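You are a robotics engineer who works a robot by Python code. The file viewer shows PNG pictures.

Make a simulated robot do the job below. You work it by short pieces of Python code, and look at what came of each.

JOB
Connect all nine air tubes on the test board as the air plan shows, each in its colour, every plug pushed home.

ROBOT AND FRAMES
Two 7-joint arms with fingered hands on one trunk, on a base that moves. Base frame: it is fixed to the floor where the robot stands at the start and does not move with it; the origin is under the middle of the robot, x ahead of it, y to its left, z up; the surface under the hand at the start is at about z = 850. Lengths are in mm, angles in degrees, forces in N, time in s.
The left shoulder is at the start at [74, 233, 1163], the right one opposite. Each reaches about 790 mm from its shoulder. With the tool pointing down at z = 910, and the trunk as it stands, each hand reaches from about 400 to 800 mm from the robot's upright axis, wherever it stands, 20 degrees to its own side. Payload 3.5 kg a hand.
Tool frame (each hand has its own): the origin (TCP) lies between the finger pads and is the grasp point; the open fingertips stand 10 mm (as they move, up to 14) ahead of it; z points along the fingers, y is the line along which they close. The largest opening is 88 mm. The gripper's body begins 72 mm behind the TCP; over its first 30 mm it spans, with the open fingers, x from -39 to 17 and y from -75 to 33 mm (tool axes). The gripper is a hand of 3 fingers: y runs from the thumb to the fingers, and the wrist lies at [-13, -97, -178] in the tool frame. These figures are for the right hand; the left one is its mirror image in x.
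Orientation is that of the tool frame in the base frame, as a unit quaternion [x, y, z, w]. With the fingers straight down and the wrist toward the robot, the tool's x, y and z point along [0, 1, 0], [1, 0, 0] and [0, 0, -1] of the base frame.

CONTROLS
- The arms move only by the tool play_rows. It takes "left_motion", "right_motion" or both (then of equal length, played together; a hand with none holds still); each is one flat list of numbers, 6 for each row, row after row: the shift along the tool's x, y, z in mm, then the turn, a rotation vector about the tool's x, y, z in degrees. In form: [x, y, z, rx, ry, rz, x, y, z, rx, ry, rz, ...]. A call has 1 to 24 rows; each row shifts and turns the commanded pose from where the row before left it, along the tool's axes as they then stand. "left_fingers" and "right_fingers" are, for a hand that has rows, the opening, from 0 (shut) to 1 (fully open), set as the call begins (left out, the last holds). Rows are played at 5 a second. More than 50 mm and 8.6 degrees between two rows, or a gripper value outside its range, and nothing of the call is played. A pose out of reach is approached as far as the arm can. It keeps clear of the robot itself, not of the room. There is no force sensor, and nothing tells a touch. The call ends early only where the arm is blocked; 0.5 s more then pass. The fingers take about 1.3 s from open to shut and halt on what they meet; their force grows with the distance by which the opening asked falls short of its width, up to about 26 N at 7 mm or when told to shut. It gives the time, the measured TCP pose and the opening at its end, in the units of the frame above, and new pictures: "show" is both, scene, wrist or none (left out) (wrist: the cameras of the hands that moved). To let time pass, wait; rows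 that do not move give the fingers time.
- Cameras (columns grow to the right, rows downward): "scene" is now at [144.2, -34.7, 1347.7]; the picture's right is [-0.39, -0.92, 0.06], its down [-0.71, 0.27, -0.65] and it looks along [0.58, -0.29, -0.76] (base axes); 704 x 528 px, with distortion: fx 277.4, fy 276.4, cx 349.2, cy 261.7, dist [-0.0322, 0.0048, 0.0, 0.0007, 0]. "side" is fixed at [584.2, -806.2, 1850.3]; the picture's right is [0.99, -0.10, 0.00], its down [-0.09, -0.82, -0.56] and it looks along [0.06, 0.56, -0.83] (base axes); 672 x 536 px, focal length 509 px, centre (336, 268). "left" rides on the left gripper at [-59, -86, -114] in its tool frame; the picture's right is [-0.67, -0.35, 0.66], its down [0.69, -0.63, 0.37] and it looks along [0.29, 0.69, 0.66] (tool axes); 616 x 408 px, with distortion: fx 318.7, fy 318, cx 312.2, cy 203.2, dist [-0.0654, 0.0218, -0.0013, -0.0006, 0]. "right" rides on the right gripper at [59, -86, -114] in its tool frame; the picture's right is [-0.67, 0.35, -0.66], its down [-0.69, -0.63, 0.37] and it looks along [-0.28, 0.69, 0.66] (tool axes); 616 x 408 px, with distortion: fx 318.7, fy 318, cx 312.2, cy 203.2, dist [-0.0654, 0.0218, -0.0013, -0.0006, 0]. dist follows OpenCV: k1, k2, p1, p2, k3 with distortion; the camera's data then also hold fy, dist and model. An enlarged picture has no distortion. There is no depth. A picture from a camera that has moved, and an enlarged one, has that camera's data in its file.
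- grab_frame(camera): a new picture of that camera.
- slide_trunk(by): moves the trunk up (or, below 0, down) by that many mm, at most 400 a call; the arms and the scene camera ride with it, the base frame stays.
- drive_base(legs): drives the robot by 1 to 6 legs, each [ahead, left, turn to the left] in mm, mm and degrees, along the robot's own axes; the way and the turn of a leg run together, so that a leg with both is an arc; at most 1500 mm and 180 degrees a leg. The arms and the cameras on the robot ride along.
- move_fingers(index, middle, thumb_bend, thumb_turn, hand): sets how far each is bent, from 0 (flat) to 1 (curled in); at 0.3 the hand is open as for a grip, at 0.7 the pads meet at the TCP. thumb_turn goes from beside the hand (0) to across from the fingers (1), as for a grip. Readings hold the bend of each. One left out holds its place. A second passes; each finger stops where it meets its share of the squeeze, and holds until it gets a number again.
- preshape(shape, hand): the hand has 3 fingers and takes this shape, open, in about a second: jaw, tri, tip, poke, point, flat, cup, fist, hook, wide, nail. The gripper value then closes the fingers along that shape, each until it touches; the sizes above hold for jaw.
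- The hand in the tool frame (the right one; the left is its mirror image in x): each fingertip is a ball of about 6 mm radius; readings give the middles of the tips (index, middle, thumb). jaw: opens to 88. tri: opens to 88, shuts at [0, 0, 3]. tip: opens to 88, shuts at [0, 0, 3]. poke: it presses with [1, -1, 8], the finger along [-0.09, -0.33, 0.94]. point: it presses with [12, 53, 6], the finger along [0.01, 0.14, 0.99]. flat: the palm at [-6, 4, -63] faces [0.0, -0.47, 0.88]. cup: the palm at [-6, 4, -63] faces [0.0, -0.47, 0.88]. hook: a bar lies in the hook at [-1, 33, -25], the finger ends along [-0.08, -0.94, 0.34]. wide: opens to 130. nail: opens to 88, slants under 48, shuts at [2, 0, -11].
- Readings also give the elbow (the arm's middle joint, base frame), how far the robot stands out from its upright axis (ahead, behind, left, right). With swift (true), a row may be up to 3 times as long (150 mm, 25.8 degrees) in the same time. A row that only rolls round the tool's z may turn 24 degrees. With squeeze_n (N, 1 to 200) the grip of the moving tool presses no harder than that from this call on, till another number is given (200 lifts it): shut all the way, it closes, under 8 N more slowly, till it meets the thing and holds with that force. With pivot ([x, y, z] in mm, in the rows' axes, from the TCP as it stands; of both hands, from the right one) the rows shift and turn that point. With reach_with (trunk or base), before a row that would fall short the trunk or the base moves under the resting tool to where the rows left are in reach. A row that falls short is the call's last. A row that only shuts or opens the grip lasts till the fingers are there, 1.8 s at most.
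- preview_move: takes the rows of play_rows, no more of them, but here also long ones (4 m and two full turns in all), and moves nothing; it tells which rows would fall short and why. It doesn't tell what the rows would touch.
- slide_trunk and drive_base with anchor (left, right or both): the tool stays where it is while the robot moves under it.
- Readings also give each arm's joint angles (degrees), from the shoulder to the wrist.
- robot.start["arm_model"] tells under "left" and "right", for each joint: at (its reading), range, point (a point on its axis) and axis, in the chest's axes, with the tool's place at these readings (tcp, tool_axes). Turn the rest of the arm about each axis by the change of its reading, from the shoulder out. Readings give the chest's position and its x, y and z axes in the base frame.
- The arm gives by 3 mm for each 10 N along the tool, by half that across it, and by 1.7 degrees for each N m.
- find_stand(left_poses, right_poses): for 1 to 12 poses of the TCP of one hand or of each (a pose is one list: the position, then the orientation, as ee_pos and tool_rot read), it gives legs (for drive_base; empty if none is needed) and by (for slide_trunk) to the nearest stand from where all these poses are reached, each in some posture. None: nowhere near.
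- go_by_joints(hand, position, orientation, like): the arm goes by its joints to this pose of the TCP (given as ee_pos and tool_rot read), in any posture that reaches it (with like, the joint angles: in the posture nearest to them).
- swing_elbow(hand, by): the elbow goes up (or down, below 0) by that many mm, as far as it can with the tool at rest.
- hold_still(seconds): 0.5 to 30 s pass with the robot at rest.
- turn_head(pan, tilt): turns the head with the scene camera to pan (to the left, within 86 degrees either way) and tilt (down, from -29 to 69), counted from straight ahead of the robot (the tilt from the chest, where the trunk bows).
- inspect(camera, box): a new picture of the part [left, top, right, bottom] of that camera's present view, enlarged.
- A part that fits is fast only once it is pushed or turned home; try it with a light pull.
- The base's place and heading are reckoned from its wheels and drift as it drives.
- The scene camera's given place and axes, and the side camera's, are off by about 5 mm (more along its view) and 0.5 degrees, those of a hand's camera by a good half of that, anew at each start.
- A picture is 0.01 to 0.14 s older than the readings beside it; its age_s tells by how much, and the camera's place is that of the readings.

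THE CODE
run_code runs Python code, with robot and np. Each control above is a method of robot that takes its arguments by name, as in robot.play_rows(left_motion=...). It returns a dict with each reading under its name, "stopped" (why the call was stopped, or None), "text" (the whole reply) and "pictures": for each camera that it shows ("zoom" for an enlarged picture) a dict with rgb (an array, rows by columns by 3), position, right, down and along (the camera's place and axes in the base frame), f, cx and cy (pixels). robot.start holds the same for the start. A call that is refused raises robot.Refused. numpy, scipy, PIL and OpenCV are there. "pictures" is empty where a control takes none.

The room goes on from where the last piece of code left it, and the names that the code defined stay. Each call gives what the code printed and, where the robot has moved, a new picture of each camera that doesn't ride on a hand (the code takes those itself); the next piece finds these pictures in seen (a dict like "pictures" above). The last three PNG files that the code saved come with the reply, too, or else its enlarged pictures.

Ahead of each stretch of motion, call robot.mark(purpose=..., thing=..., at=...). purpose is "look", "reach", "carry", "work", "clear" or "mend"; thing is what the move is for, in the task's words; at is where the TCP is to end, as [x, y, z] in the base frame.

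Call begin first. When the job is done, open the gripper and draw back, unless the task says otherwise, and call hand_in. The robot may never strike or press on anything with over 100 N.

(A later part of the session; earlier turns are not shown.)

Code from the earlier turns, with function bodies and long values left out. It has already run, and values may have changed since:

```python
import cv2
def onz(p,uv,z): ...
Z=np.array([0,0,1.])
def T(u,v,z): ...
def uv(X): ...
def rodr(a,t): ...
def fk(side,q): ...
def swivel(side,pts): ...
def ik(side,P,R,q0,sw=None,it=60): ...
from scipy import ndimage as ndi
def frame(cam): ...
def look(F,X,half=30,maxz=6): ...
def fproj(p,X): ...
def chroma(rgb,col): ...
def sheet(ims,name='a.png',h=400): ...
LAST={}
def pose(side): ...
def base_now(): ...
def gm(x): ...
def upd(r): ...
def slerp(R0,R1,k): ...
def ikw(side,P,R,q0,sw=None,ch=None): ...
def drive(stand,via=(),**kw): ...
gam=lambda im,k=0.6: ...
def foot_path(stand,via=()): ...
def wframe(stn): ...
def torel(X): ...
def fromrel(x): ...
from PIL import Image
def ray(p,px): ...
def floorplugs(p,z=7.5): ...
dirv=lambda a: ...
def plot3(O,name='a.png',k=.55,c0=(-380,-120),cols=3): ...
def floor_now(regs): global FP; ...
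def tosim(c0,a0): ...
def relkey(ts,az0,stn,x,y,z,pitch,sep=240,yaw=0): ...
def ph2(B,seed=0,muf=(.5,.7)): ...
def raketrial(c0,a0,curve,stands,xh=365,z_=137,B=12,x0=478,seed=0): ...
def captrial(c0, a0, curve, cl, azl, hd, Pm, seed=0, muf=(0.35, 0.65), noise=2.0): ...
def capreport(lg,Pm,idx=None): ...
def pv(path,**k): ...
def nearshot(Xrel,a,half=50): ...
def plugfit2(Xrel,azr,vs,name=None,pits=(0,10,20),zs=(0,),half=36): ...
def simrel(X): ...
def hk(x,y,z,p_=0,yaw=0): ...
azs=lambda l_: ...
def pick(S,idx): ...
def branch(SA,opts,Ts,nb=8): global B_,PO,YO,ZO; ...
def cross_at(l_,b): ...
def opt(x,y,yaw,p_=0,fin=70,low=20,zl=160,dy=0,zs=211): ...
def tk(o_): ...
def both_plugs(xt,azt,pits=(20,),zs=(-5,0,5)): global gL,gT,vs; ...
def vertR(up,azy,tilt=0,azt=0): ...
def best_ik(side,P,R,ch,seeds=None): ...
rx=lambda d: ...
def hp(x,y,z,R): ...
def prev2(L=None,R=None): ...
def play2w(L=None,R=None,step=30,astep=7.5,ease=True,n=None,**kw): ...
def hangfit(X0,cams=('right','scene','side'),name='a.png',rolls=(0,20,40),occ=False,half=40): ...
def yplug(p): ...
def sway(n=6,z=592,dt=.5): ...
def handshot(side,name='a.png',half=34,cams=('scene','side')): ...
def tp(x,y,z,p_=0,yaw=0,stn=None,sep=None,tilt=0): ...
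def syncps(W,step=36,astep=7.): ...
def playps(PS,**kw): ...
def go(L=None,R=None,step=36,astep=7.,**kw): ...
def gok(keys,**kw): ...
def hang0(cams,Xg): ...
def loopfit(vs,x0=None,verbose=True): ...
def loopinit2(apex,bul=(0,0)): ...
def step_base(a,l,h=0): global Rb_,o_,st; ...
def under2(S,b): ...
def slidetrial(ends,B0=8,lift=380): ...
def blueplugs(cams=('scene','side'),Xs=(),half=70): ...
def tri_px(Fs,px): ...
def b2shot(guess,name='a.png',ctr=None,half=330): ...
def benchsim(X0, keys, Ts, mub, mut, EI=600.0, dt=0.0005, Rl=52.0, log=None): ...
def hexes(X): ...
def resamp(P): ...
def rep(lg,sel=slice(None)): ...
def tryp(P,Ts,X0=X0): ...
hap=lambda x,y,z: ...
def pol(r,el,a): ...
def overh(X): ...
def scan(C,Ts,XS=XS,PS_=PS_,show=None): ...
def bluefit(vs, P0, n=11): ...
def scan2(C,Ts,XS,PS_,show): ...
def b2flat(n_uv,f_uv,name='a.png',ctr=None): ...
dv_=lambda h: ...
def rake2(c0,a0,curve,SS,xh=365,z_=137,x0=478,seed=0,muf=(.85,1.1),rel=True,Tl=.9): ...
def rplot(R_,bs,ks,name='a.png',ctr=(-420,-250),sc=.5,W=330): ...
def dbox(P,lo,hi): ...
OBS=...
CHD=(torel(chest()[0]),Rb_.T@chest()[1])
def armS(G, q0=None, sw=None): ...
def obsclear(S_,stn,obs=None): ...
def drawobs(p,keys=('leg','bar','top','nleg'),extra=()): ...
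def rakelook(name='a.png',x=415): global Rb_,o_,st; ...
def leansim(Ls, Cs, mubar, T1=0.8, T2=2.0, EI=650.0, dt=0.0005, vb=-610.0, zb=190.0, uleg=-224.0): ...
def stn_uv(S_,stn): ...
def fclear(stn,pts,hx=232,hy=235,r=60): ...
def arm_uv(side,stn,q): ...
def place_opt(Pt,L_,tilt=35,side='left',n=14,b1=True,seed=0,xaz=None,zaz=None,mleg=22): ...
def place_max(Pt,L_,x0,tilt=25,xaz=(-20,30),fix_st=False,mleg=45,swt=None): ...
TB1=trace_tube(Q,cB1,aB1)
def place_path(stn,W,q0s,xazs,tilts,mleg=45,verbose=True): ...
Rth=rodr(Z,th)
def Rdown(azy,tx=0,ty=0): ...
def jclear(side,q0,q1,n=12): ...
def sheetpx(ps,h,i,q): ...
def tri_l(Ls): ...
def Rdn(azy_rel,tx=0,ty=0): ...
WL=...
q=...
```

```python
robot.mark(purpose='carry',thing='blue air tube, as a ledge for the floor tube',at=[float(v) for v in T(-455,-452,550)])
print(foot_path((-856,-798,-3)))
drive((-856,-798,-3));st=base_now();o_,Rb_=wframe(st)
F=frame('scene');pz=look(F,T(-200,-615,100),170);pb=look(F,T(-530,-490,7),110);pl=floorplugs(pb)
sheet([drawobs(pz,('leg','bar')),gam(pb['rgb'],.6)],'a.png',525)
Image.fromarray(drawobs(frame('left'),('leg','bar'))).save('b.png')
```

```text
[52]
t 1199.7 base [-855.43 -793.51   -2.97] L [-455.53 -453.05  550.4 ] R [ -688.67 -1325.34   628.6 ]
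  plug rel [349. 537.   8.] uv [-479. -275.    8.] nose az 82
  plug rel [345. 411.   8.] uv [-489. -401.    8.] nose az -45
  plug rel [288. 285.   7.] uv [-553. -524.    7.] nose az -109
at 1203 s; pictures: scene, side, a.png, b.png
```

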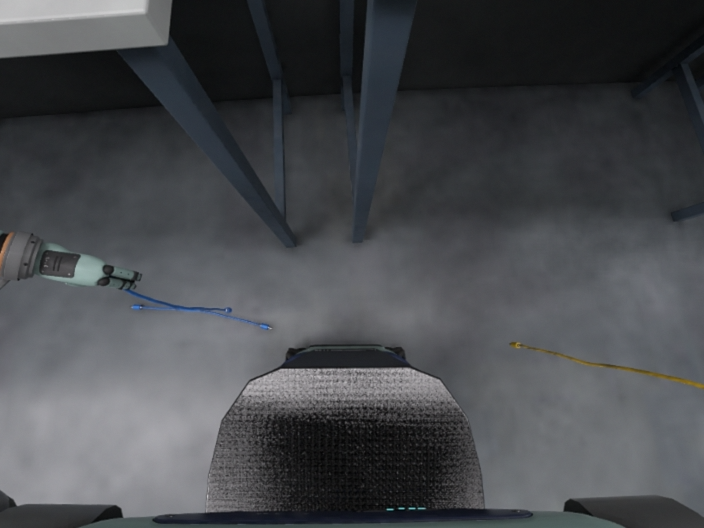

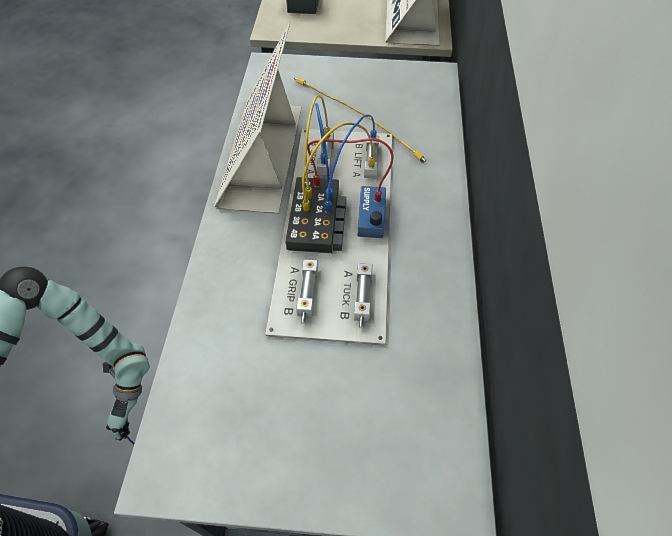

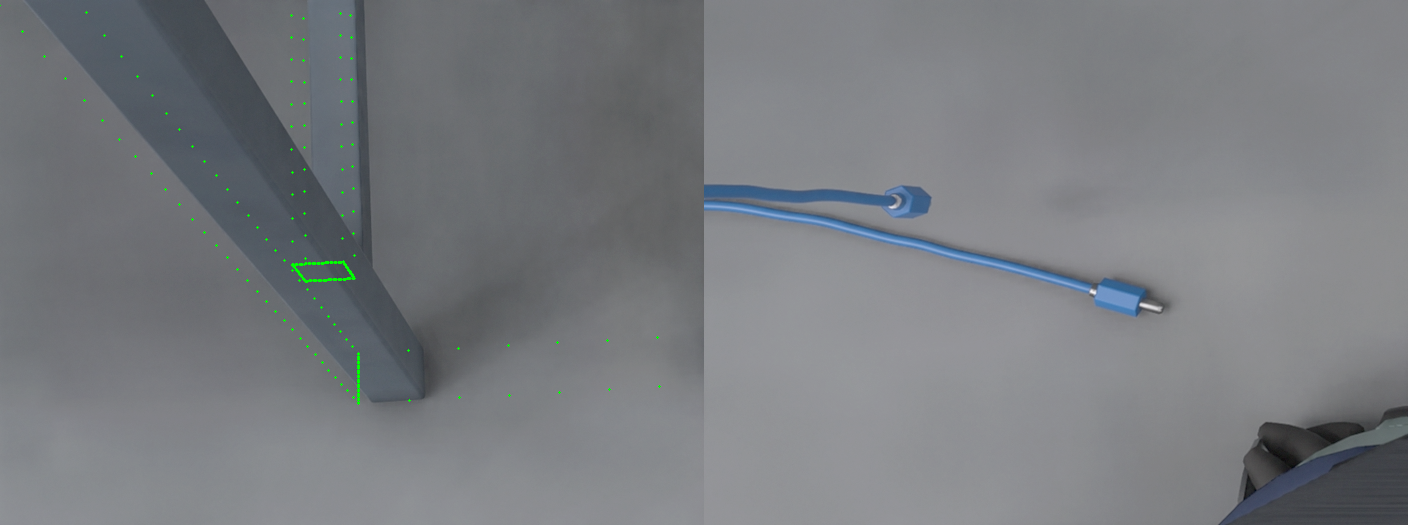

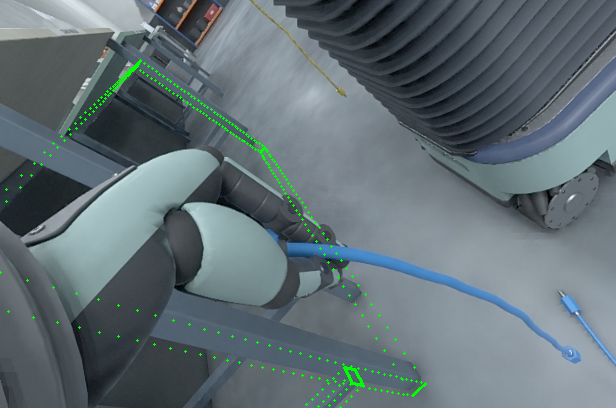

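```python
print('leg',[uv(onz(pz,q,0)).round() for q in ((372,402),(424,399),(425,350))])
for z_ in (170,190,210): print(z_,[uv(onz(pz,q,z_)).round() for q in ((310,100),(357,100))],'side bottom',uv(onz(pz,(368,100),z_-30)).round())
cB1=uv(pl[-1][0])[:2];aB1=dirv(-108.5);TB1=TB1+(cB1-TB1[0]);B1pts=np.vstack([cB1+aB1*29,TB1[::3]]);FP=B1pts.copy()
Xh=blueplugs(cams=('scene','left'),Xs=(T(-490,-450,110),),half=28)
d_=dirv(71.5);n_=dirv(-18.5)
LS=[cB1+d_*b+n_*l for b,l in ((72,46),(72,60),(72,75),(72,95),(60,60))];MU=[.3,.45,.6,1.]
Ls=np.repeat(np.array(LS,float),len(MU),0);Cs=np.array([-228+(-228-l[0])/(605+l[1])*8 for l in Ls]);mubar=np.tile(MU,len(LS))
out,ov=leansim(Ls,Cs,mubar,vb=-609.,uleg=-228.)
for b in range(len(Ls)):
    X=out[1][b];lo,up=hexes(out[1][b:b+1]);t=X[1]-X[0]
    print(Ls[b].round(),mubar[b],'low',lo[0].round(),'tilt %.0f'%np.degrees(np.arcsin(t[2]/32)),'up',up[0].round(),'over',round(ov[b]))
```

```text
leg [array([-268., -605.,    0.]), array([-268., -642.,    0.]), array([-231., -644.,    0.])]
170 [array([-117., -604.,  170.]), array([-118., -634.,  170.])] side bottom [-104. -634.  140.]
190 [array([-127., -609.,  190.]), array([-128., -638.,  190.])] side bottom [-114. -638.  160.]
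210 [array([-137., -614.,  210.]), array([-138., -642.,  210.])] side bottom [-124. -642.  180.]
blue plug uv [-503. -431.  181.] rel [333. 381. 181.] miss [7.0, 7.0]
[-486. -470.] 0.3 low [-487. -474.    7.] tilt -1 up [ -29. -611.    7.] over 6
[-486. -470.] 0.45 low [-485. -473.    7.] tilt -1 up [ -28. -610.    7.] over 6
[-486. -470.] 0.6 low [-487. -470.    6.] tilt 3 up [-113. -649.  196.] over 103
[-486. -470.] 1.0 low [-486. -470.    6.] tilt 5 up [-118. -658.  185.] over 111
[-473. -475.] 0.3 low [-475. -478.    7.] tilt -1 up [ -17. -612.    7.] over 6
[-473. -475.] 0.45 low [-472. -478.    7.] tilt -1 up [ -13. -607.    7.] over 6
[-473. -475.] 0.6 low [-473. -474.    6.] tilt 3 up [-106. -658.  184.] over 113
[-473. -475.] 1.0 low [-473. -474.    7.] tilt 6 up [-108. -664.  179.] over 123
[-459. -479.] 0.3 low [-460. -482.    7.] tilt -1 up [  -0. -611.    7.] over 6
[-459. -479.] 0.45 low [-458. -478.    6.] tilt 4 up [-100. -670.  177.] over 121
[-459. -479.] 0.6 low [-459. -478.    6.] tilt 4 up [-100. -670.  176.] over 123
[-459. -479.] 1.0 low [-459. -479.    7.] tilt 9 up [ -99. -669.  169.] over 140
[-440. -486.] 0.3 low [-439. -483.    6.] tilt 5 up [ -88. -681.  173.] over 123
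[-440. -486.] 0.45 low [-439. -483.    7.] tilt 8 up [ -92. -683.  163.] over 136
[-440. -486.] 0.6 low [-440. -484.    7.] tilt 7 up [ -88. -677.  162.] over 143
[-440. -486.] 1.0 low [-440. -485.    8.] tilt 12 up [ -90. -677.  154.] over 157
[-477. -486.] 0.3 low [-478. -490.    7.] tilt -1 up [ -15. -610.    7.] over 6
[-477. -486.] 0.45 low [-474. -489.    7.] tilt -1 up [ -12. -608.    7.] over 6
[-477. -486.] 0.6 low [-474. -489.    7.] tilt 1 up [ -92. -612.  212.] over 25
[-477. -486.] 1.0 low [-477. -485.    7.] tilt 6 up [-104. -659.  181.] over 122
at 1207 s; pictures: 3914_zoom.png, 3916_zoom.png
```

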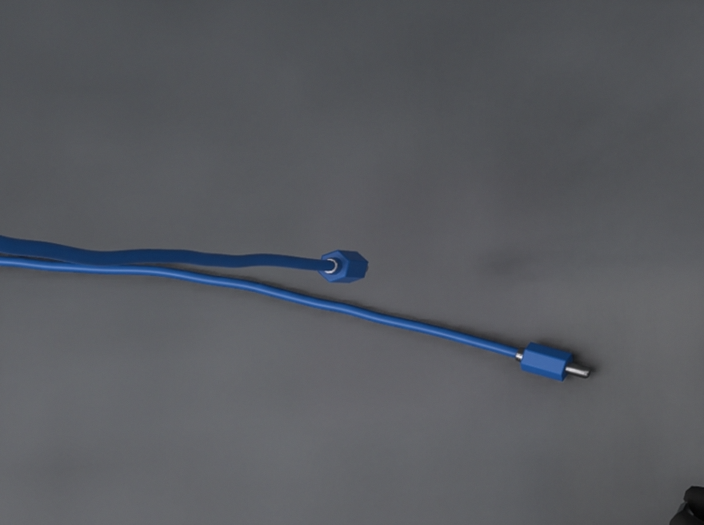

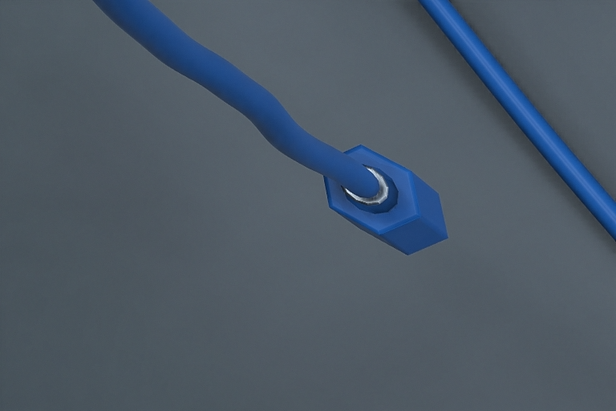

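```python
OBS['leg']=((-268,-2000,0),(-231,-605,700));OBS['bar']=((-231,-638,160),(340,-609,190));OBS['nleg']=((-270,-888,0),(-232,-851,860));OBS['top']=((-300,-676,815),(385,717,850));OBS['ntop']=((-308,-2000,850),(400,-800,892))
def hexpx(p,X,rad):
    ch=cv2.GaussianBlur(chroma(p['rgb'],'b'),(0,0),1.);d=ndi.distance_transform_edt(ch>.3);c=fproj(p,np.array([X]))[0];k=p['f']/((X-p['position'])@p['along']);yy,xx=np.mgrid[:d.shape[0],:d.shape[1]];d=d*(np.hypot(xx-c[0],yy-c[1])<rad*k);y,x=np.nonzero(d>d.max()*.85);return x.mean(),y.mean(),d.max()/k
Xg=T(-495,-442,132);Fs={c:frame(c) for c in ('scene','left')};Ob=[]
for i in range(6):
    Ls_=[]
    for c in ('scene','left'):
        p=look(Fs[c],Xg,50);a=hexpx(p,Xg,32);Ls_.append(ray(p,a[:2]))
    Y,m=tri_l(Ls_);Ob.append(uv(Y));print(uv(Y).round(),m,uv(Ls_[0][0]+Ls_[0][1]*(132-Ls_[0][0][2])/Ls_[0][1][2]).round())
```

```text
[-495. -446.  119.] [0.6, 0.6] [-495. -451.  132.]
[-494. -445.  110.] [0.7, 0.7] [-495. -454.  132.]
[-495. -446.  114.] [0.7, 0.7] [-495. -453.  132.]
[-495. -446.  114.] [0.5, 0.5] [-495. -453.  132.]
[-495. -446.  114.] [0.5, 0.5] [-495. -453.  132.]
[-495. -446.  114.] [0.6, 0.6] [-495. -453.  132.]
at 1214 s; pictures: 3928_zoom.png, 3929_zoom.png, 3930_zoom.png
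```

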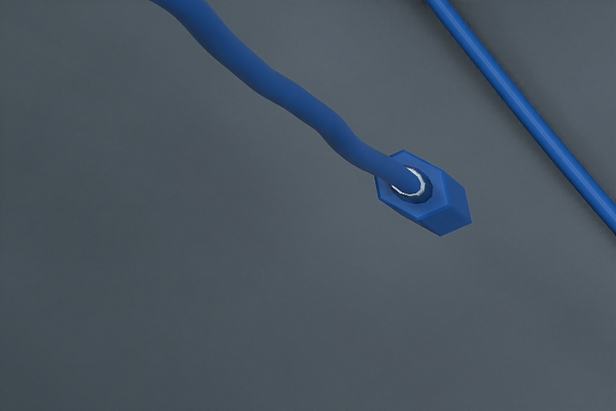

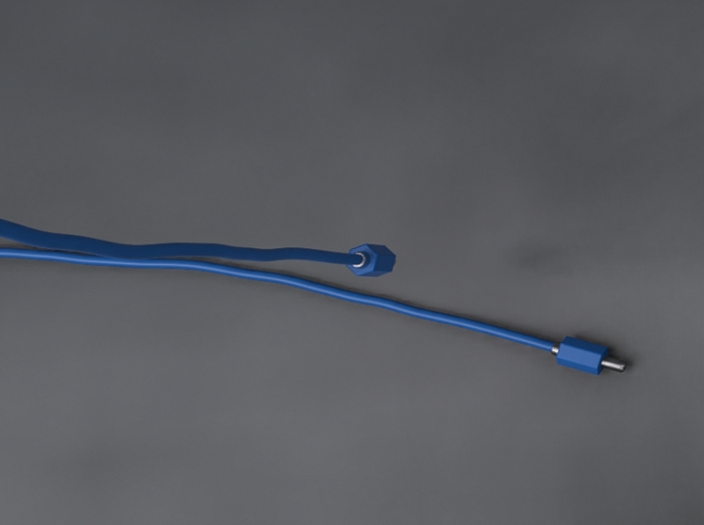

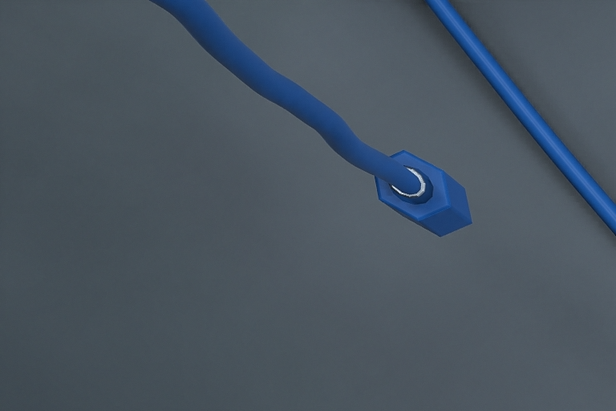

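```python
R0=pose('left')[1]
go([(T(-466.5,-464,490),R0),(T(-466.5,-464,459),R0)],None,step=11)
go([(T(-420,-482,436),Rdown(264,-8)),(T(-350,-492,392),Rdown(265,-10)),(T(-292,-495,350),Rdown(266,-12))],None,step=22)
F=frame('scene');pb=look(F,T(-500,-480,7),110);pl=floorplugs(pb)
sheet([gam(pb['rgb'],.6),gam(frame('left')['rgb'],.7)],'a.png',480)
print('sw',swivel('left',fk('left',np.array(LAST['left_joint angles'],float))[2]))
```

```text
left 12 rows t 1219.2 tcp rel [371.2 350.4 459.7] miss [0.1 1.1 0.7] 0.0 deg grip 0.1 q [ 31  95 -53 105 -46  49  45] elbow [232. 531. 854.]
left 13 rows t 1223.2 tcp rel [546.9 326.2 348.7] miss [-0.4 -1.1 -1.3] 0.2 deg grip 0.1 q [ 61  53 -61  40 -61  79  32] elbow [348. 415. 694.]
  plug rel [364. 347.   8.] uv [-474. -466.    8.] nose az -180
  plug rel [288. 285.   8.] uv [-553. -524.    8.] nose az -109
sw 88.57165626511241
at 1224 s; pictures: scene, side, a.png
```

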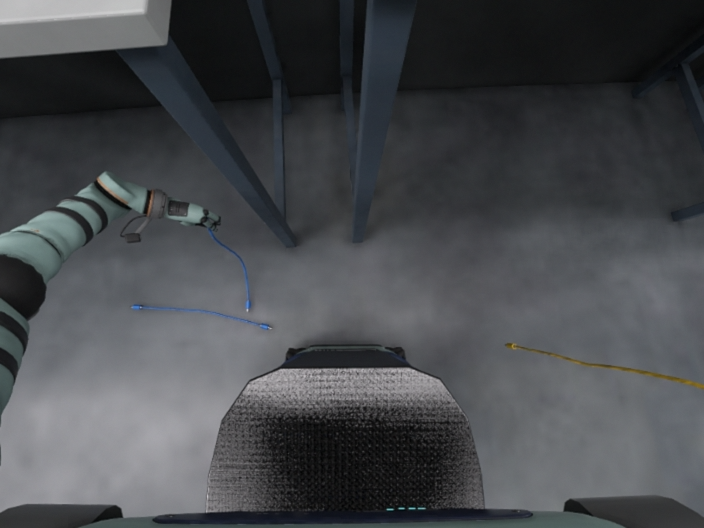

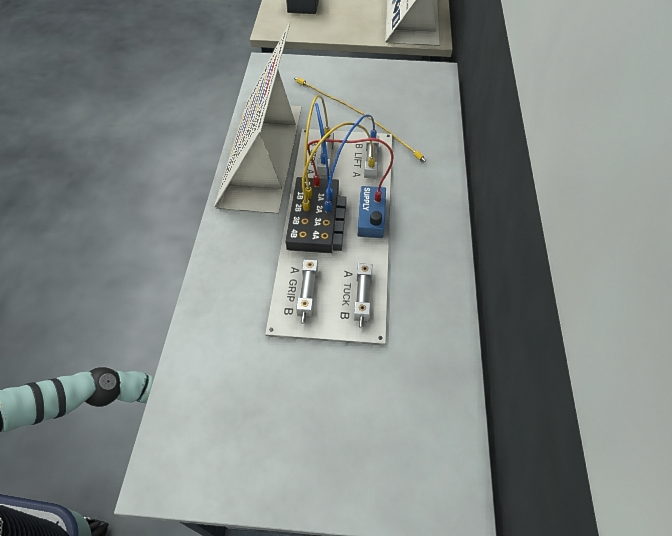

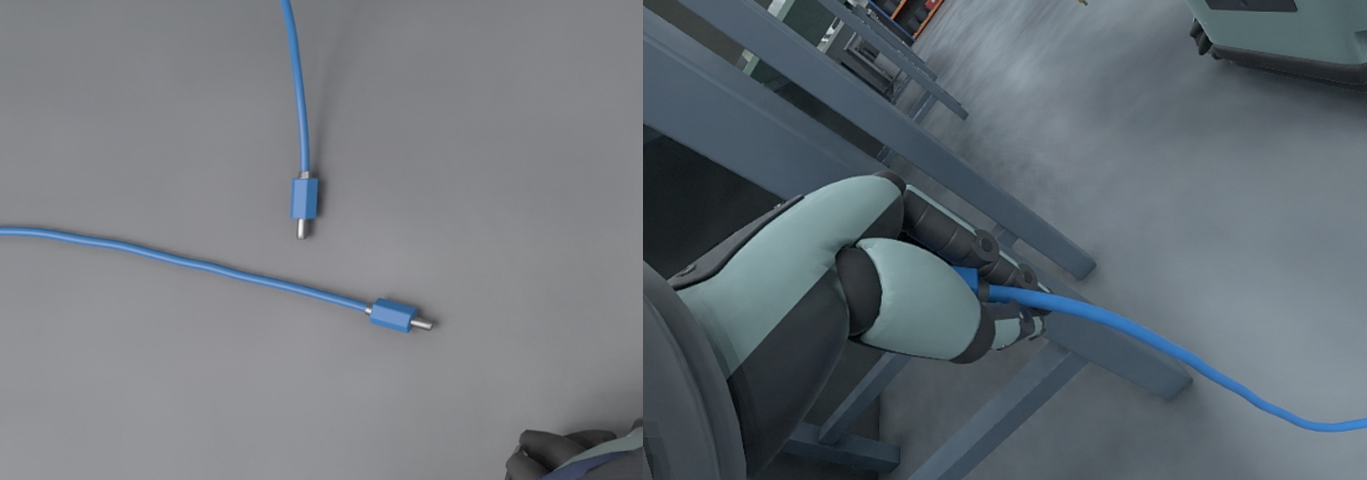

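```python
PST=np.array([-610,-811,-3.]);Lg=np.array([-474.,-466.])
fl=np.vstack([B1pts,[Lg+dirv(a)*k for a in (0,-28) for k in (-29,0,60,120,180)],[(-268,-642),(-268,-605),(-270,-888),(-270,-851)]]);print('foot',[round(fclear(st+(PST-st)*f,fl).min()) for f in (.1,.2,.4,.7,1)])
def ikst(side,stn,P,R,q,sw):
    Rh=rodr(Z,np.radians(stn[2]));Pr=Rh.T@(np.array(P)-[stn[0],stn[1],0]);Rr=Rh.T@R;q,e=ik(side,CHD[1].T@(Pr-CHD[0]),CHD[1].T@Rr,q,sw,80);return q,e
def rpt(stn,q,side='left'):
    P,R,S_,pts=arm_uv(side,np.array(stn,float),q);return {k:int((dbox(S_[:32,:3],*OBS[k])-S_[:32,3]).min()) for k in ('leg','bar','top')},int(min((dbox(S_[32:,:3],*OBS[k])-S_[32:,3]).min() for k in ('top','ntop')))
Pn=uv(pose('left')[0]);Rn=Rth.T@pose('left')[1]
for sw in (75,90,110):
    q=np.array(LAST['left_joint angles'],float)
    for f in (.5,1):
        stn=st+(PST-st)*f;q,e=ikst('left',stn,Pn,Rn,q,sw);print(sw,f,q.round().astype(int).tolist(),round(e,1),rpt(stn,q))
W=[(-292,-495,350),(-205,-515,272),(-165,-580,232),(-152,-645,210),(-150,-650,198)]
XA=[(-4,10),(-4,15),(-8,15),(-15,12),(-15,12)];TL=[14,18,20,24,24]
QP=place_path(PST,W,[46,34,-62,40,-32,50,1],XA,TL)
S_,_=armS({'right':pose('right')});print('right arm',obsclear(S_[:34],PST,{k:OBS[k] for k in ('nleg','ntop')}))
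```

```text
foot [58, 42, 25, 25, 27]
75 0.5 [29, 60, -31, 75, -80, 70, 47] 0.0 ({'leg': 76, 'bar': 201, 'top': 166}, 116)
75 1 [4, 59, -18, 91, -85, 65, 45] 0.0 ({'leg': 76, 'bar': 201, 'top': 79}, 37)
90 0.5 [37, 67, -49, 75, -61, 60, 43] 0.0 ({'leg': 76, 'bar': 201, 'top': 135}, 116)
90 1 [10, 68, -33, 92, -67, 53, 42] 0.0 ({'leg': 76, 'bar': 201, 'top': 77}, 37)
110 0.5 [53, 72, -78, 76, -34, 52, 31] 0.0 ({'leg': 76, 'bar': 201, 'top': 79}, 116)
110 1 [26, 78, -61, 92, -37, 42, 28] 0.0 ({'leg': 76, 'bar': 201, 'top': 36}, 37)
0 [29, 74, -56, 88, -59, 58, 36] [-292. -495.  350.] xaz -14 z [-0.14 -0.2  -0.97] leg 79 mid 0 bar 204 top 37 body 311 sw 103
1 [41, 53, -57, 53, -58, 68, 31] [-205. -515.  272.] xaz -2 z [-0.12 -0.24 -0.96] leg 59 mid 63 bar 116 top 35 body 266 sw 91
2 [45, 42, -56, 46, -60, 57, 29] [-165. -580.  232.] xaz -4 z [ 0.04 -0.2  -0.98] leg 44 mid 43 bar 53 top 35 body 238 sw 82
3 [47, 34, -57, 44, -64, 48, 24] [-152. -645.  210.] xaz -13 z [ 0.2  -0.18 -0.96] leg 44 mid 43 bar 16 top 35 body 215 sw 78
4 [48, 32, -58, 42, -65, 45, 24] [-150. -650.  198.] xaz -15 z [ 0.23 -0.14 -0.96] leg 44 mid 44 bar 5 top 34 body 208 sw 77
right arm {'nleg': 148, 'ntop': 82}
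at 1224 s; pictures: none, as the robot has not moved
```

```python
def state():
    global st,o_,Rb_
    st=base_now();o_,Rb_=wframe(st);q=np.array(LAST['left_joint angles'],float);print('st',st,'q',q.round().astype(int).tolist(),'sw %.0f'%swivel('left',fk('left',q)[2]),'TCP',uv(pose('left')[0]).round(),rpt(st,q),'foot %d'%fclear(st,fl).min(),'trunk',LAST['trunk travel left (down, up)'])
r=drive((-730,-809,-3),anchor='left');print(r.get('stopped'));state()
sheet([gam(frame('scene')['rgb'],.7),gam(frame('left')['rgb'],.7)],'a.png',480)
```

```text
t 1227.9 base [-731.   -808.86   -2.97] L [-293.53 -495.01  348.3 ] R [ -562.03 -1339.7    628.7 ]
None
st [-731.   -808.86   -2.97] q [39, 69, -55, 75, -54, 59, 38] sw 96 TCP [-294. -495.  348.] ({'leg': 84, 'bar': 205, 'top': 123}, 115) foot 30 trunk [-2.0, 453.0]
at 1229 s; pictures: scene, side, a.png
```

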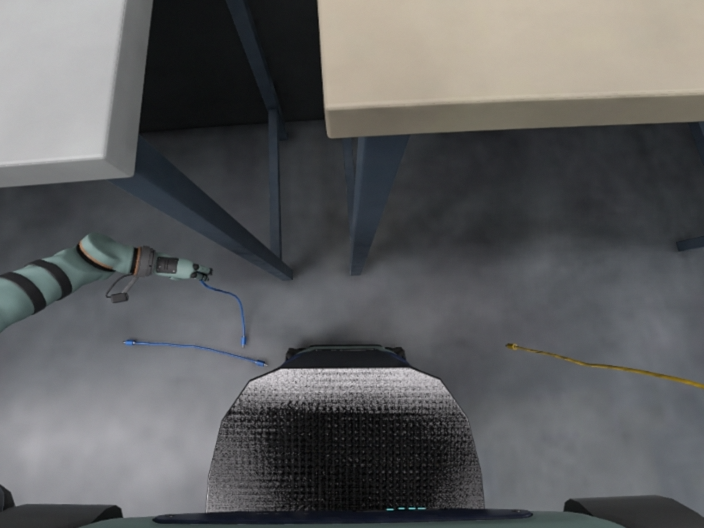

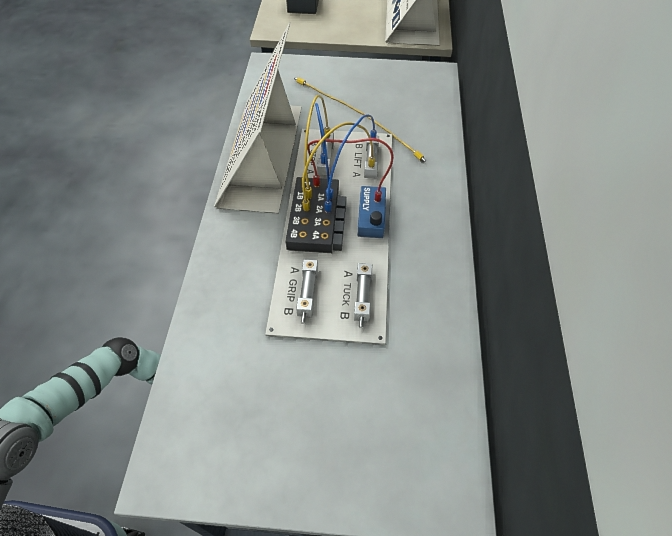

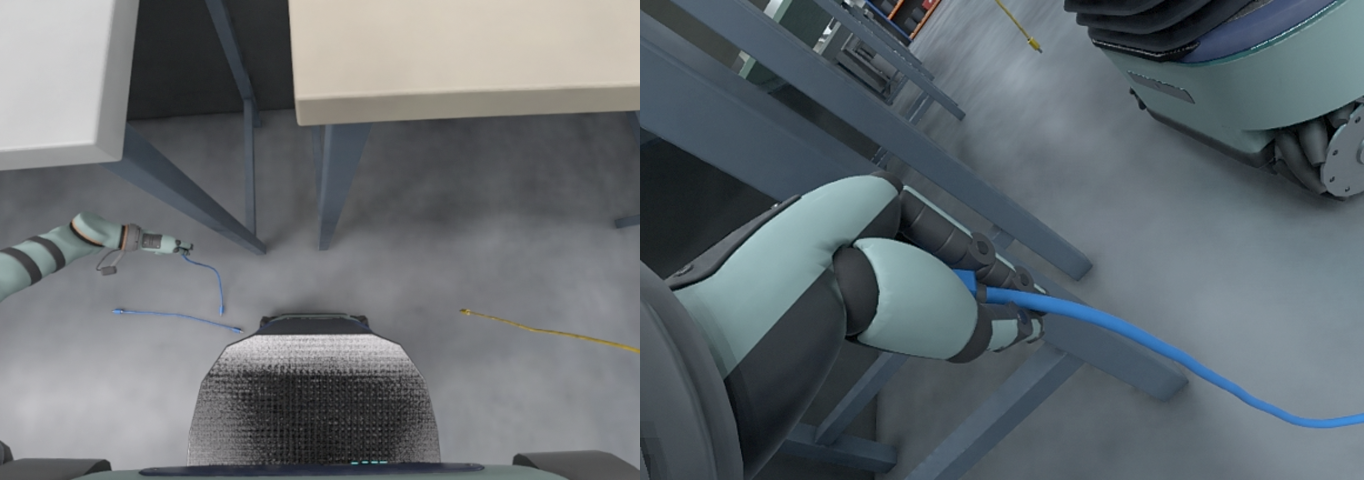

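```python
F=frame('scene');print([uv(onz(F,q,z_)).round() for q,z_ in (((330,108),892),((600,98),892),((332,138),860),((103,157),849.4),((135,176),819))])
print(LAST['stands out'])
r=drive((-612,-812,-3),anchor='left');print(r.get('stopped'));state()
sheet([gam(frame('scene')['rgb'],.7),gam(frame('left')['rgb'],.7)],'a.png',480)
```

```text
[array([-306., -826.,  892.]), array([-304., -968.,  892.]), array([-300., -826.,  860.]), array([-297., -674.,  849.]), array([-294., -672.,  819.])]
[494.0, 257.0, 562.0, 553.0]
t 1234.6 base [-618.11 -809.57   -2.97] L [-292.04 -493.68  350.2 ] R [ -441.95 -1342.18   627.9 ]
None
st [-618.11 -809.57   -2.97] q [19, 76, -50, 92, -47, 46, 32] sw 104 TCP [-292. -494.  350.] ({'leg': 89, 'bar': 209, 'top': 63}, 45) foot 25 trunk [-2.0, 453.0]
at 1235 s; pictures: scene, side, a.png
```

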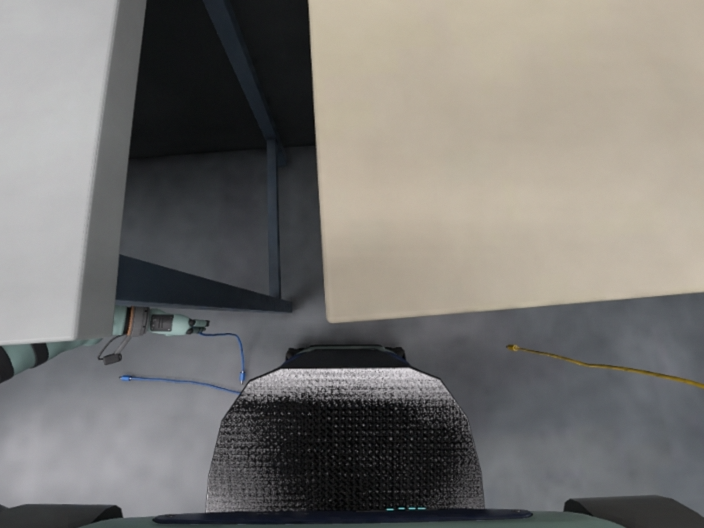

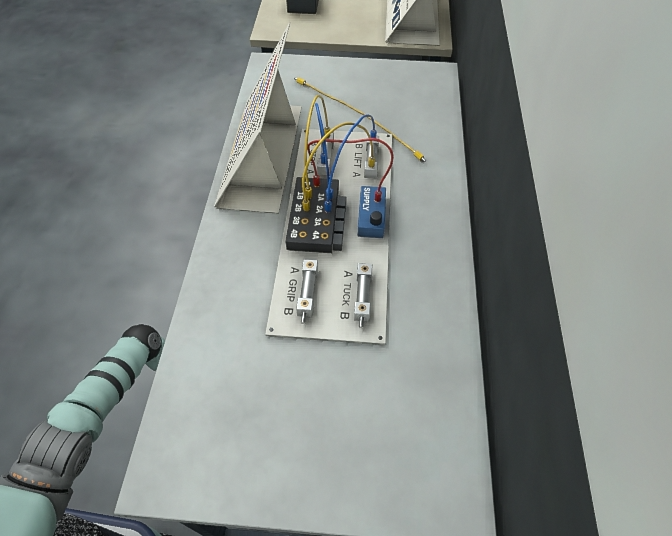

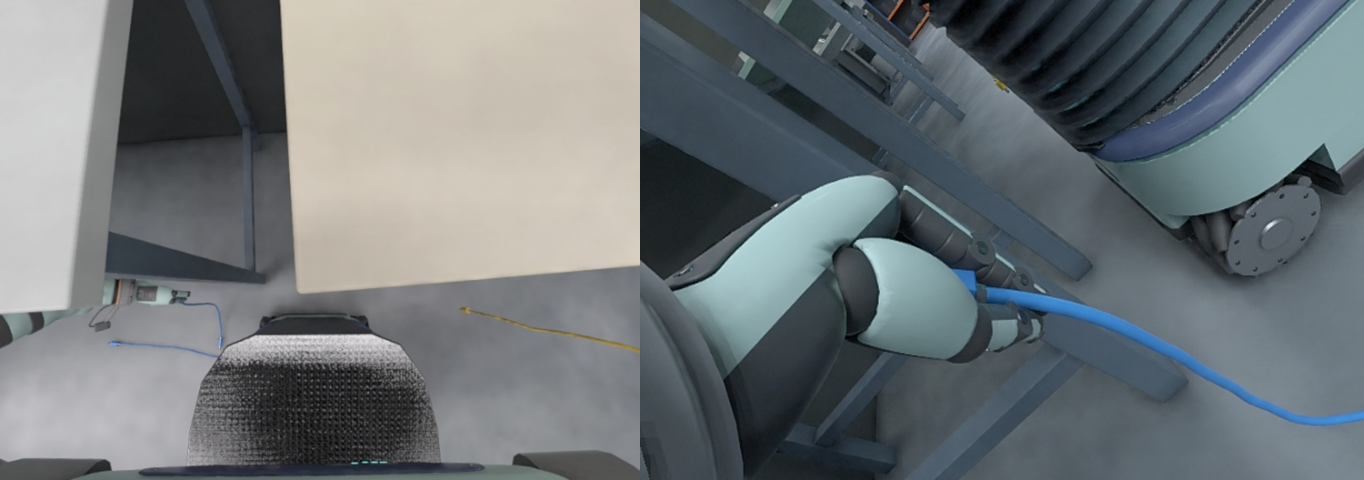

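```python
F=frame('scene');pz=look(F,T(-200,-615,100),150);Image.fromarray(drawobs(pz,('leg','bar'))).save('a.png')
W=[(-292,-495,350),(-205,-515,272),(-165,-580,232),(-152,-645,212)]
QP=place_path(st,W,[46,34,-62,40,-32,50,1],XA[:4],TL[:4])
GP=[arm_uv('left',st,q)[:2] for q in QP]
for (P,R),q in zip(GP,QP): print([(sw,*[v for v in rpt(st,ikst('left',st,P,R,q,sw)[0])[0].values()]) for sw in (40,60,80,100,120)])
GW=[(T(*P),Rth@R) for P,R in GP];print(prev2(GW[1:],None))
```

```text
0 [32, 76, -63, 88, -48, 54, 26] [-292. -495.  350.] xaz -14 z [-0.06 -0.24 -0.97] leg 82 mid 0 bar 205 top 34 body 313 sw 108
1 [46, 54, -70, 50, -38, 68, 15] [-205. -515.  272.] xaz -3 z [-0.01 -0.31 -0.95] leg 60 mid 65 bar 118 top 34 body 269 sw 102
2 [48, 40, -67, 36, -33, 63, 11] [-165. -580.  232.] xaz 3 z [ 0.13 -0.32 -0.94] leg 44 mid 45 bar 56 top 40 body 232 sw 93
3 [50, 32, -66, 34, -35, 54, 5] [-152. -645.  212.] xaz -3 z [ 0.24 -0.29 -0.92] leg 44 mid 43 bar 13 top 40 body 210 sw 87
[(40, 82, 205, 86), (60, 82, 205, 86), (80, 82, 205, 84), (100, 82, 205, 55), (120, 82, 205, 0)]
[(40, 60, 118, 68), (60, 60, 118, 63), (80, 60, 118, 52), (100, 60, 118, 37), (120, 60, 118, 20)]
[(40, 44, 56, 57), (60, 44, 56, 52), (80, 44, 56, 46), (100, 44, 56, 36), (120, 44, 56, 25)]
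[(40, 44, 13, 53), (60, 44, 13, 49), (80, 44, 13, 43), (100, 44, 13, 35), (120, 44, 13, 25)]
every row is in reach
at 1237 s; pictures: scene, side, a.png
```

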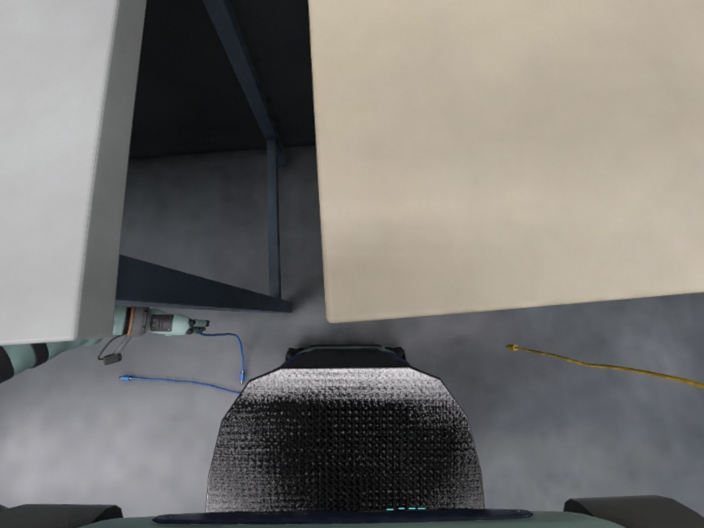

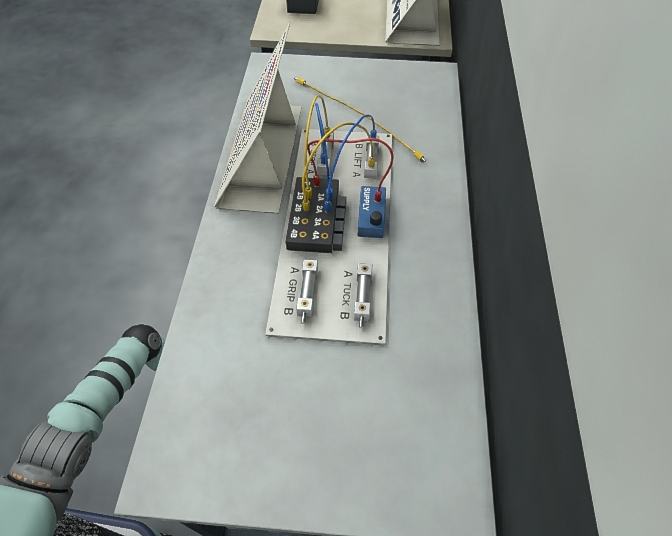

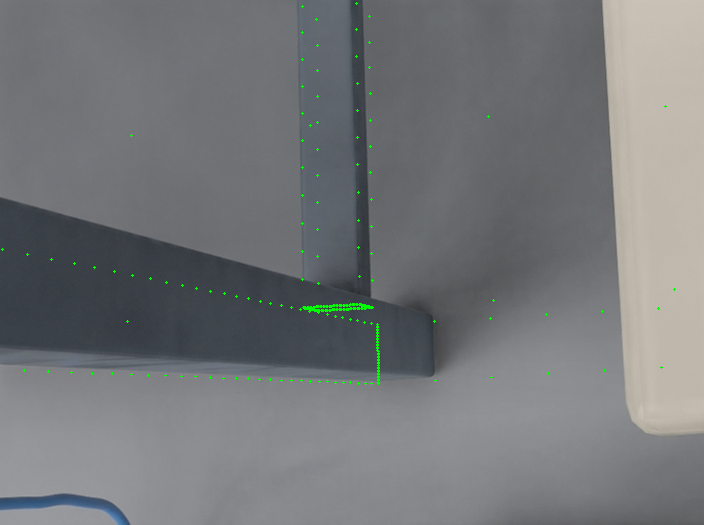

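```python
robot.mark(purpose='carry',thing='blue air tube, its upper end over the crossbar',at=[float(v) for v in GW[3][0]])
go(GW[1:3],None,step=18);state()
def barshot(name='a.png'):
    F=frame('scene');pz=look(F,T(-170,-620,200),110);sheet([gam(pz['rgb'],.55),gam(frame('left')['rgb'],.6)],name,480)
barshot()
```

```text
left 15 rows t 1240.8 tcp rel [440.1 252.2 231.6] miss [-0.6 -0.5 -0.4] 0.4 deg grip 0.1 q [ 42  39 -52  38 -50  65  14] elbow [275. 382. 618.]
st [-618.11 -809.57   -2.97] q [42, 39, -52, 38, -50, 65, 14] sw 80 TCP [-166. -581.  232.] ({'leg': 36, 'bar': 56, 'top': 49}, 45) foot 25 trunk [-2.0, 453.0]
at 1242 s; pictures: scene, side, a.png
```

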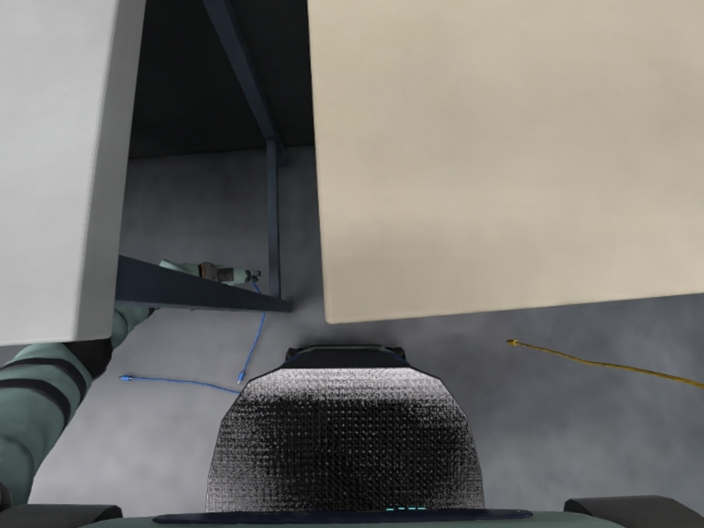

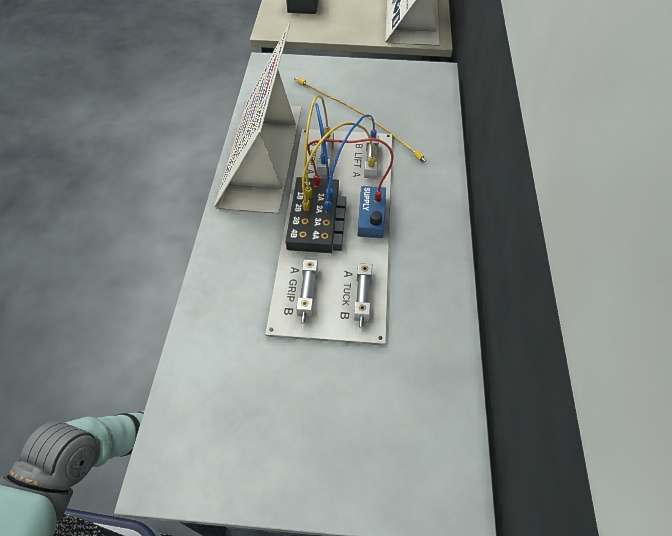

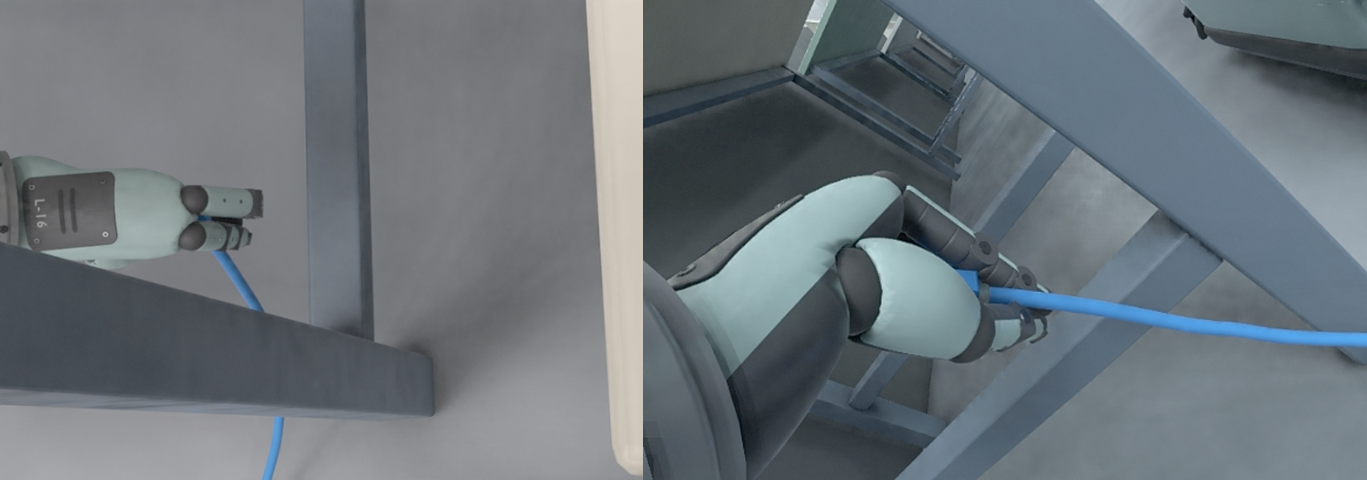

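```python
Gx=(T(-152,-650,216),GW[3][1]);print(rpt(st,ikst('left',st,uv(Gx[0]),GP[3][1],QP[3],80)[0]))
go([(T(-158,-612,232),slerp(GW[2][1],GW[3][1],.5)),Gx],None,step=12);state();barshot()
F=frame('scene');pb=look(F,T(-470,-480,7),110);pl=floorplugs(pb);Image.fromarray(gam(pb['rgb'],.6)).save('b.png')
```

```text
({'leg': 44, 'bar': 17, 'top': 43}, 45)
left 9 rows t 1243.9 tcp rel [457.9 183.4 215.7] miss [ 0.7 -0.2 -0.3] 0.3 deg grip 0.1 q [ 44  32 -52  40 -52  53  12] elbow [282. 352. 603.]
st [-618.11 -809.57   -2.97] q [44, 32, -52, 40, -52, 53, 12] sw 74 TCP [-151. -650.  216.] ({'leg': 34, 'bar': 15, 'top': 49}, 45) foot 25 trunk [-2.0, 453.0]
  plug rel [130. 364.   8.] uv [-470. -453.    8.] nose az 156
at 1246 s; pictures: scene, side, a.png, b.png
```

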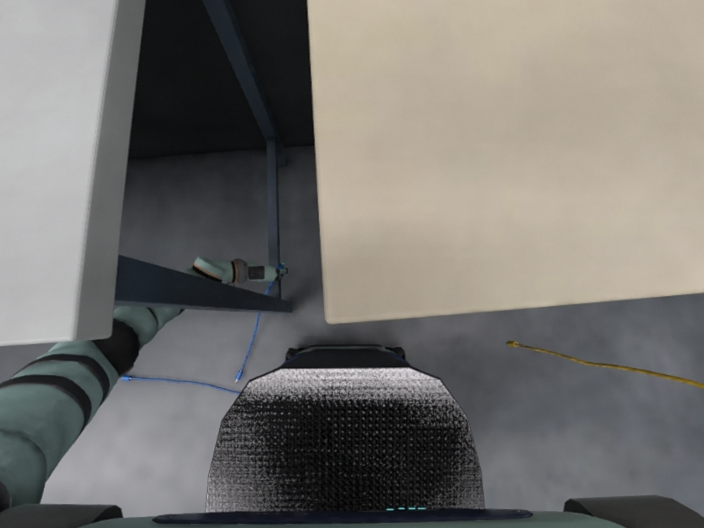

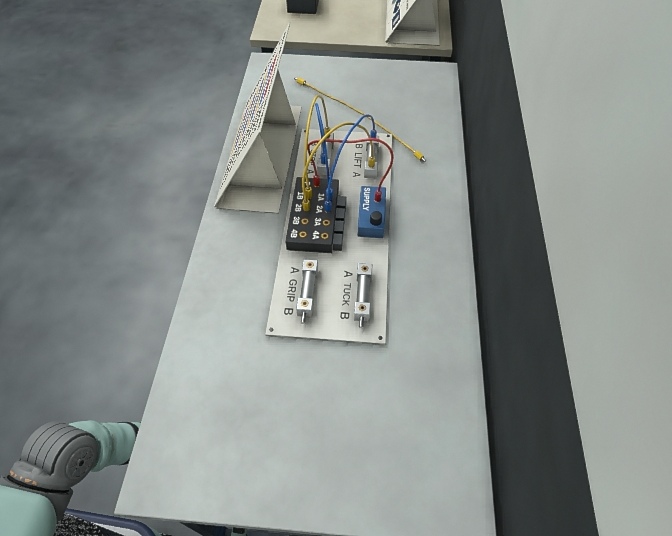

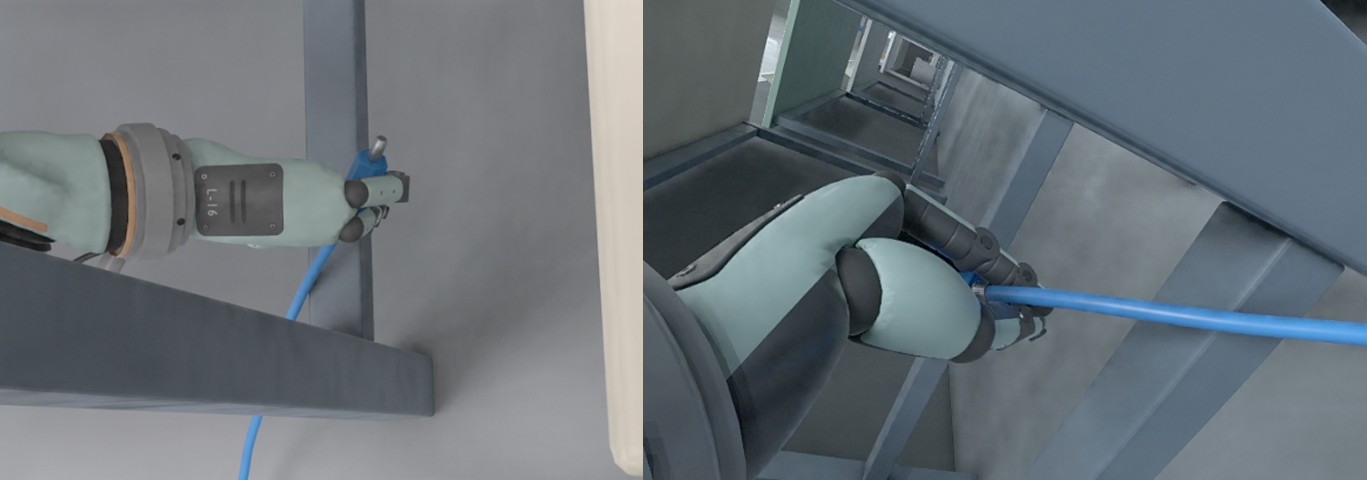

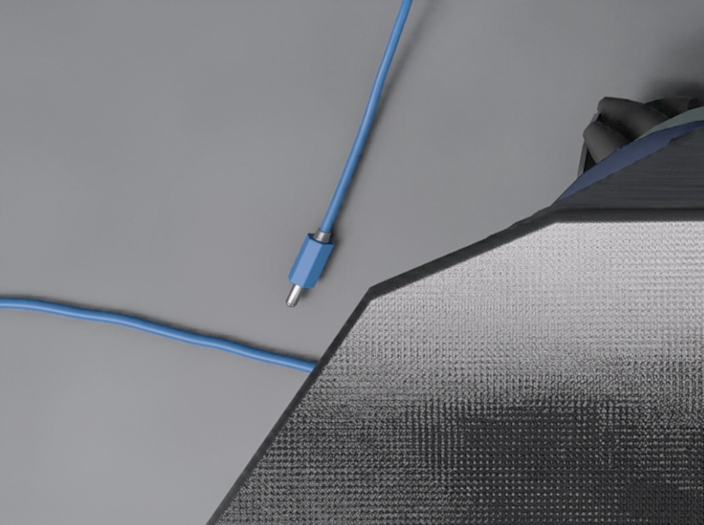

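```python
print('B1 at',[uv(onz(pb,q,3)).round() for q in ((310,366),(100,315))],'model',TB1[6:18:2].round().tolist())
for Pq in ((-150,-668,204),(-145,-668,200),(-140,-665,200)):
    q,e=ikst('left',st,Pq,GP[3][1],QP[3],72);P,R,S_,pts=arm_uv('left',st,q);dl=dbox(S_[:32,:3],*OBS['leg'])-S_[:32,3];print(Pq,q.round(),round(e,1),rpt(st,q),dl.argmin())
Gx=(T(-147,-668,204),GW[3][1]);go([Gx],None,step=8);state();barshot()
```

```text
B1 at [array([-528., -453.,    3.]), array([-492., -329.,    3.])] model [[-535.0, -467.0], [-529.0, -447.0], [-524.0, -428.0], [-519.0, -409.0], [-513.0, -389.0], [-508.0, -370.0]]
(-150, -668, 204) [ 49.  26. -53.  28. -51.  57.   7.] 0.1 ({'leg': 37, 'bar': 5, 'top': 43}, 45) 2
(-145, -668, 200) [ 52.  21. -53.  17. -50.  62.   2.] 0.2 ({'leg': 20, 'bar': 1, 'top': 38}, 45) 22
(-140, -665, 200) [ 55.  20. -61.  11. -42.  65.  -2.] 1.5 ({'leg': 5, 'bar': 2, 'top': 35}, 45) 24
left 6 rows t 1250.8 tcp rel [462.9 166.4 204.9] miss [-0.1  0.7  0.9] 0.2 deg grip 0.1 q [ 47  26 -52  30 -51  57   7] elbow [293. 316. 596.]
st [-618.11 -809.57   -2.97] q [47, 26, -52, 30, -51, 57, 7] sw 71 TCP [-147. -667.  205.] ({'leg': 34, 'bar': 3, 'top': 45}, 45) foot 25 trunk [-2.0, 453.0]
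at 1252 s; pictures: scene, side, a.png
```

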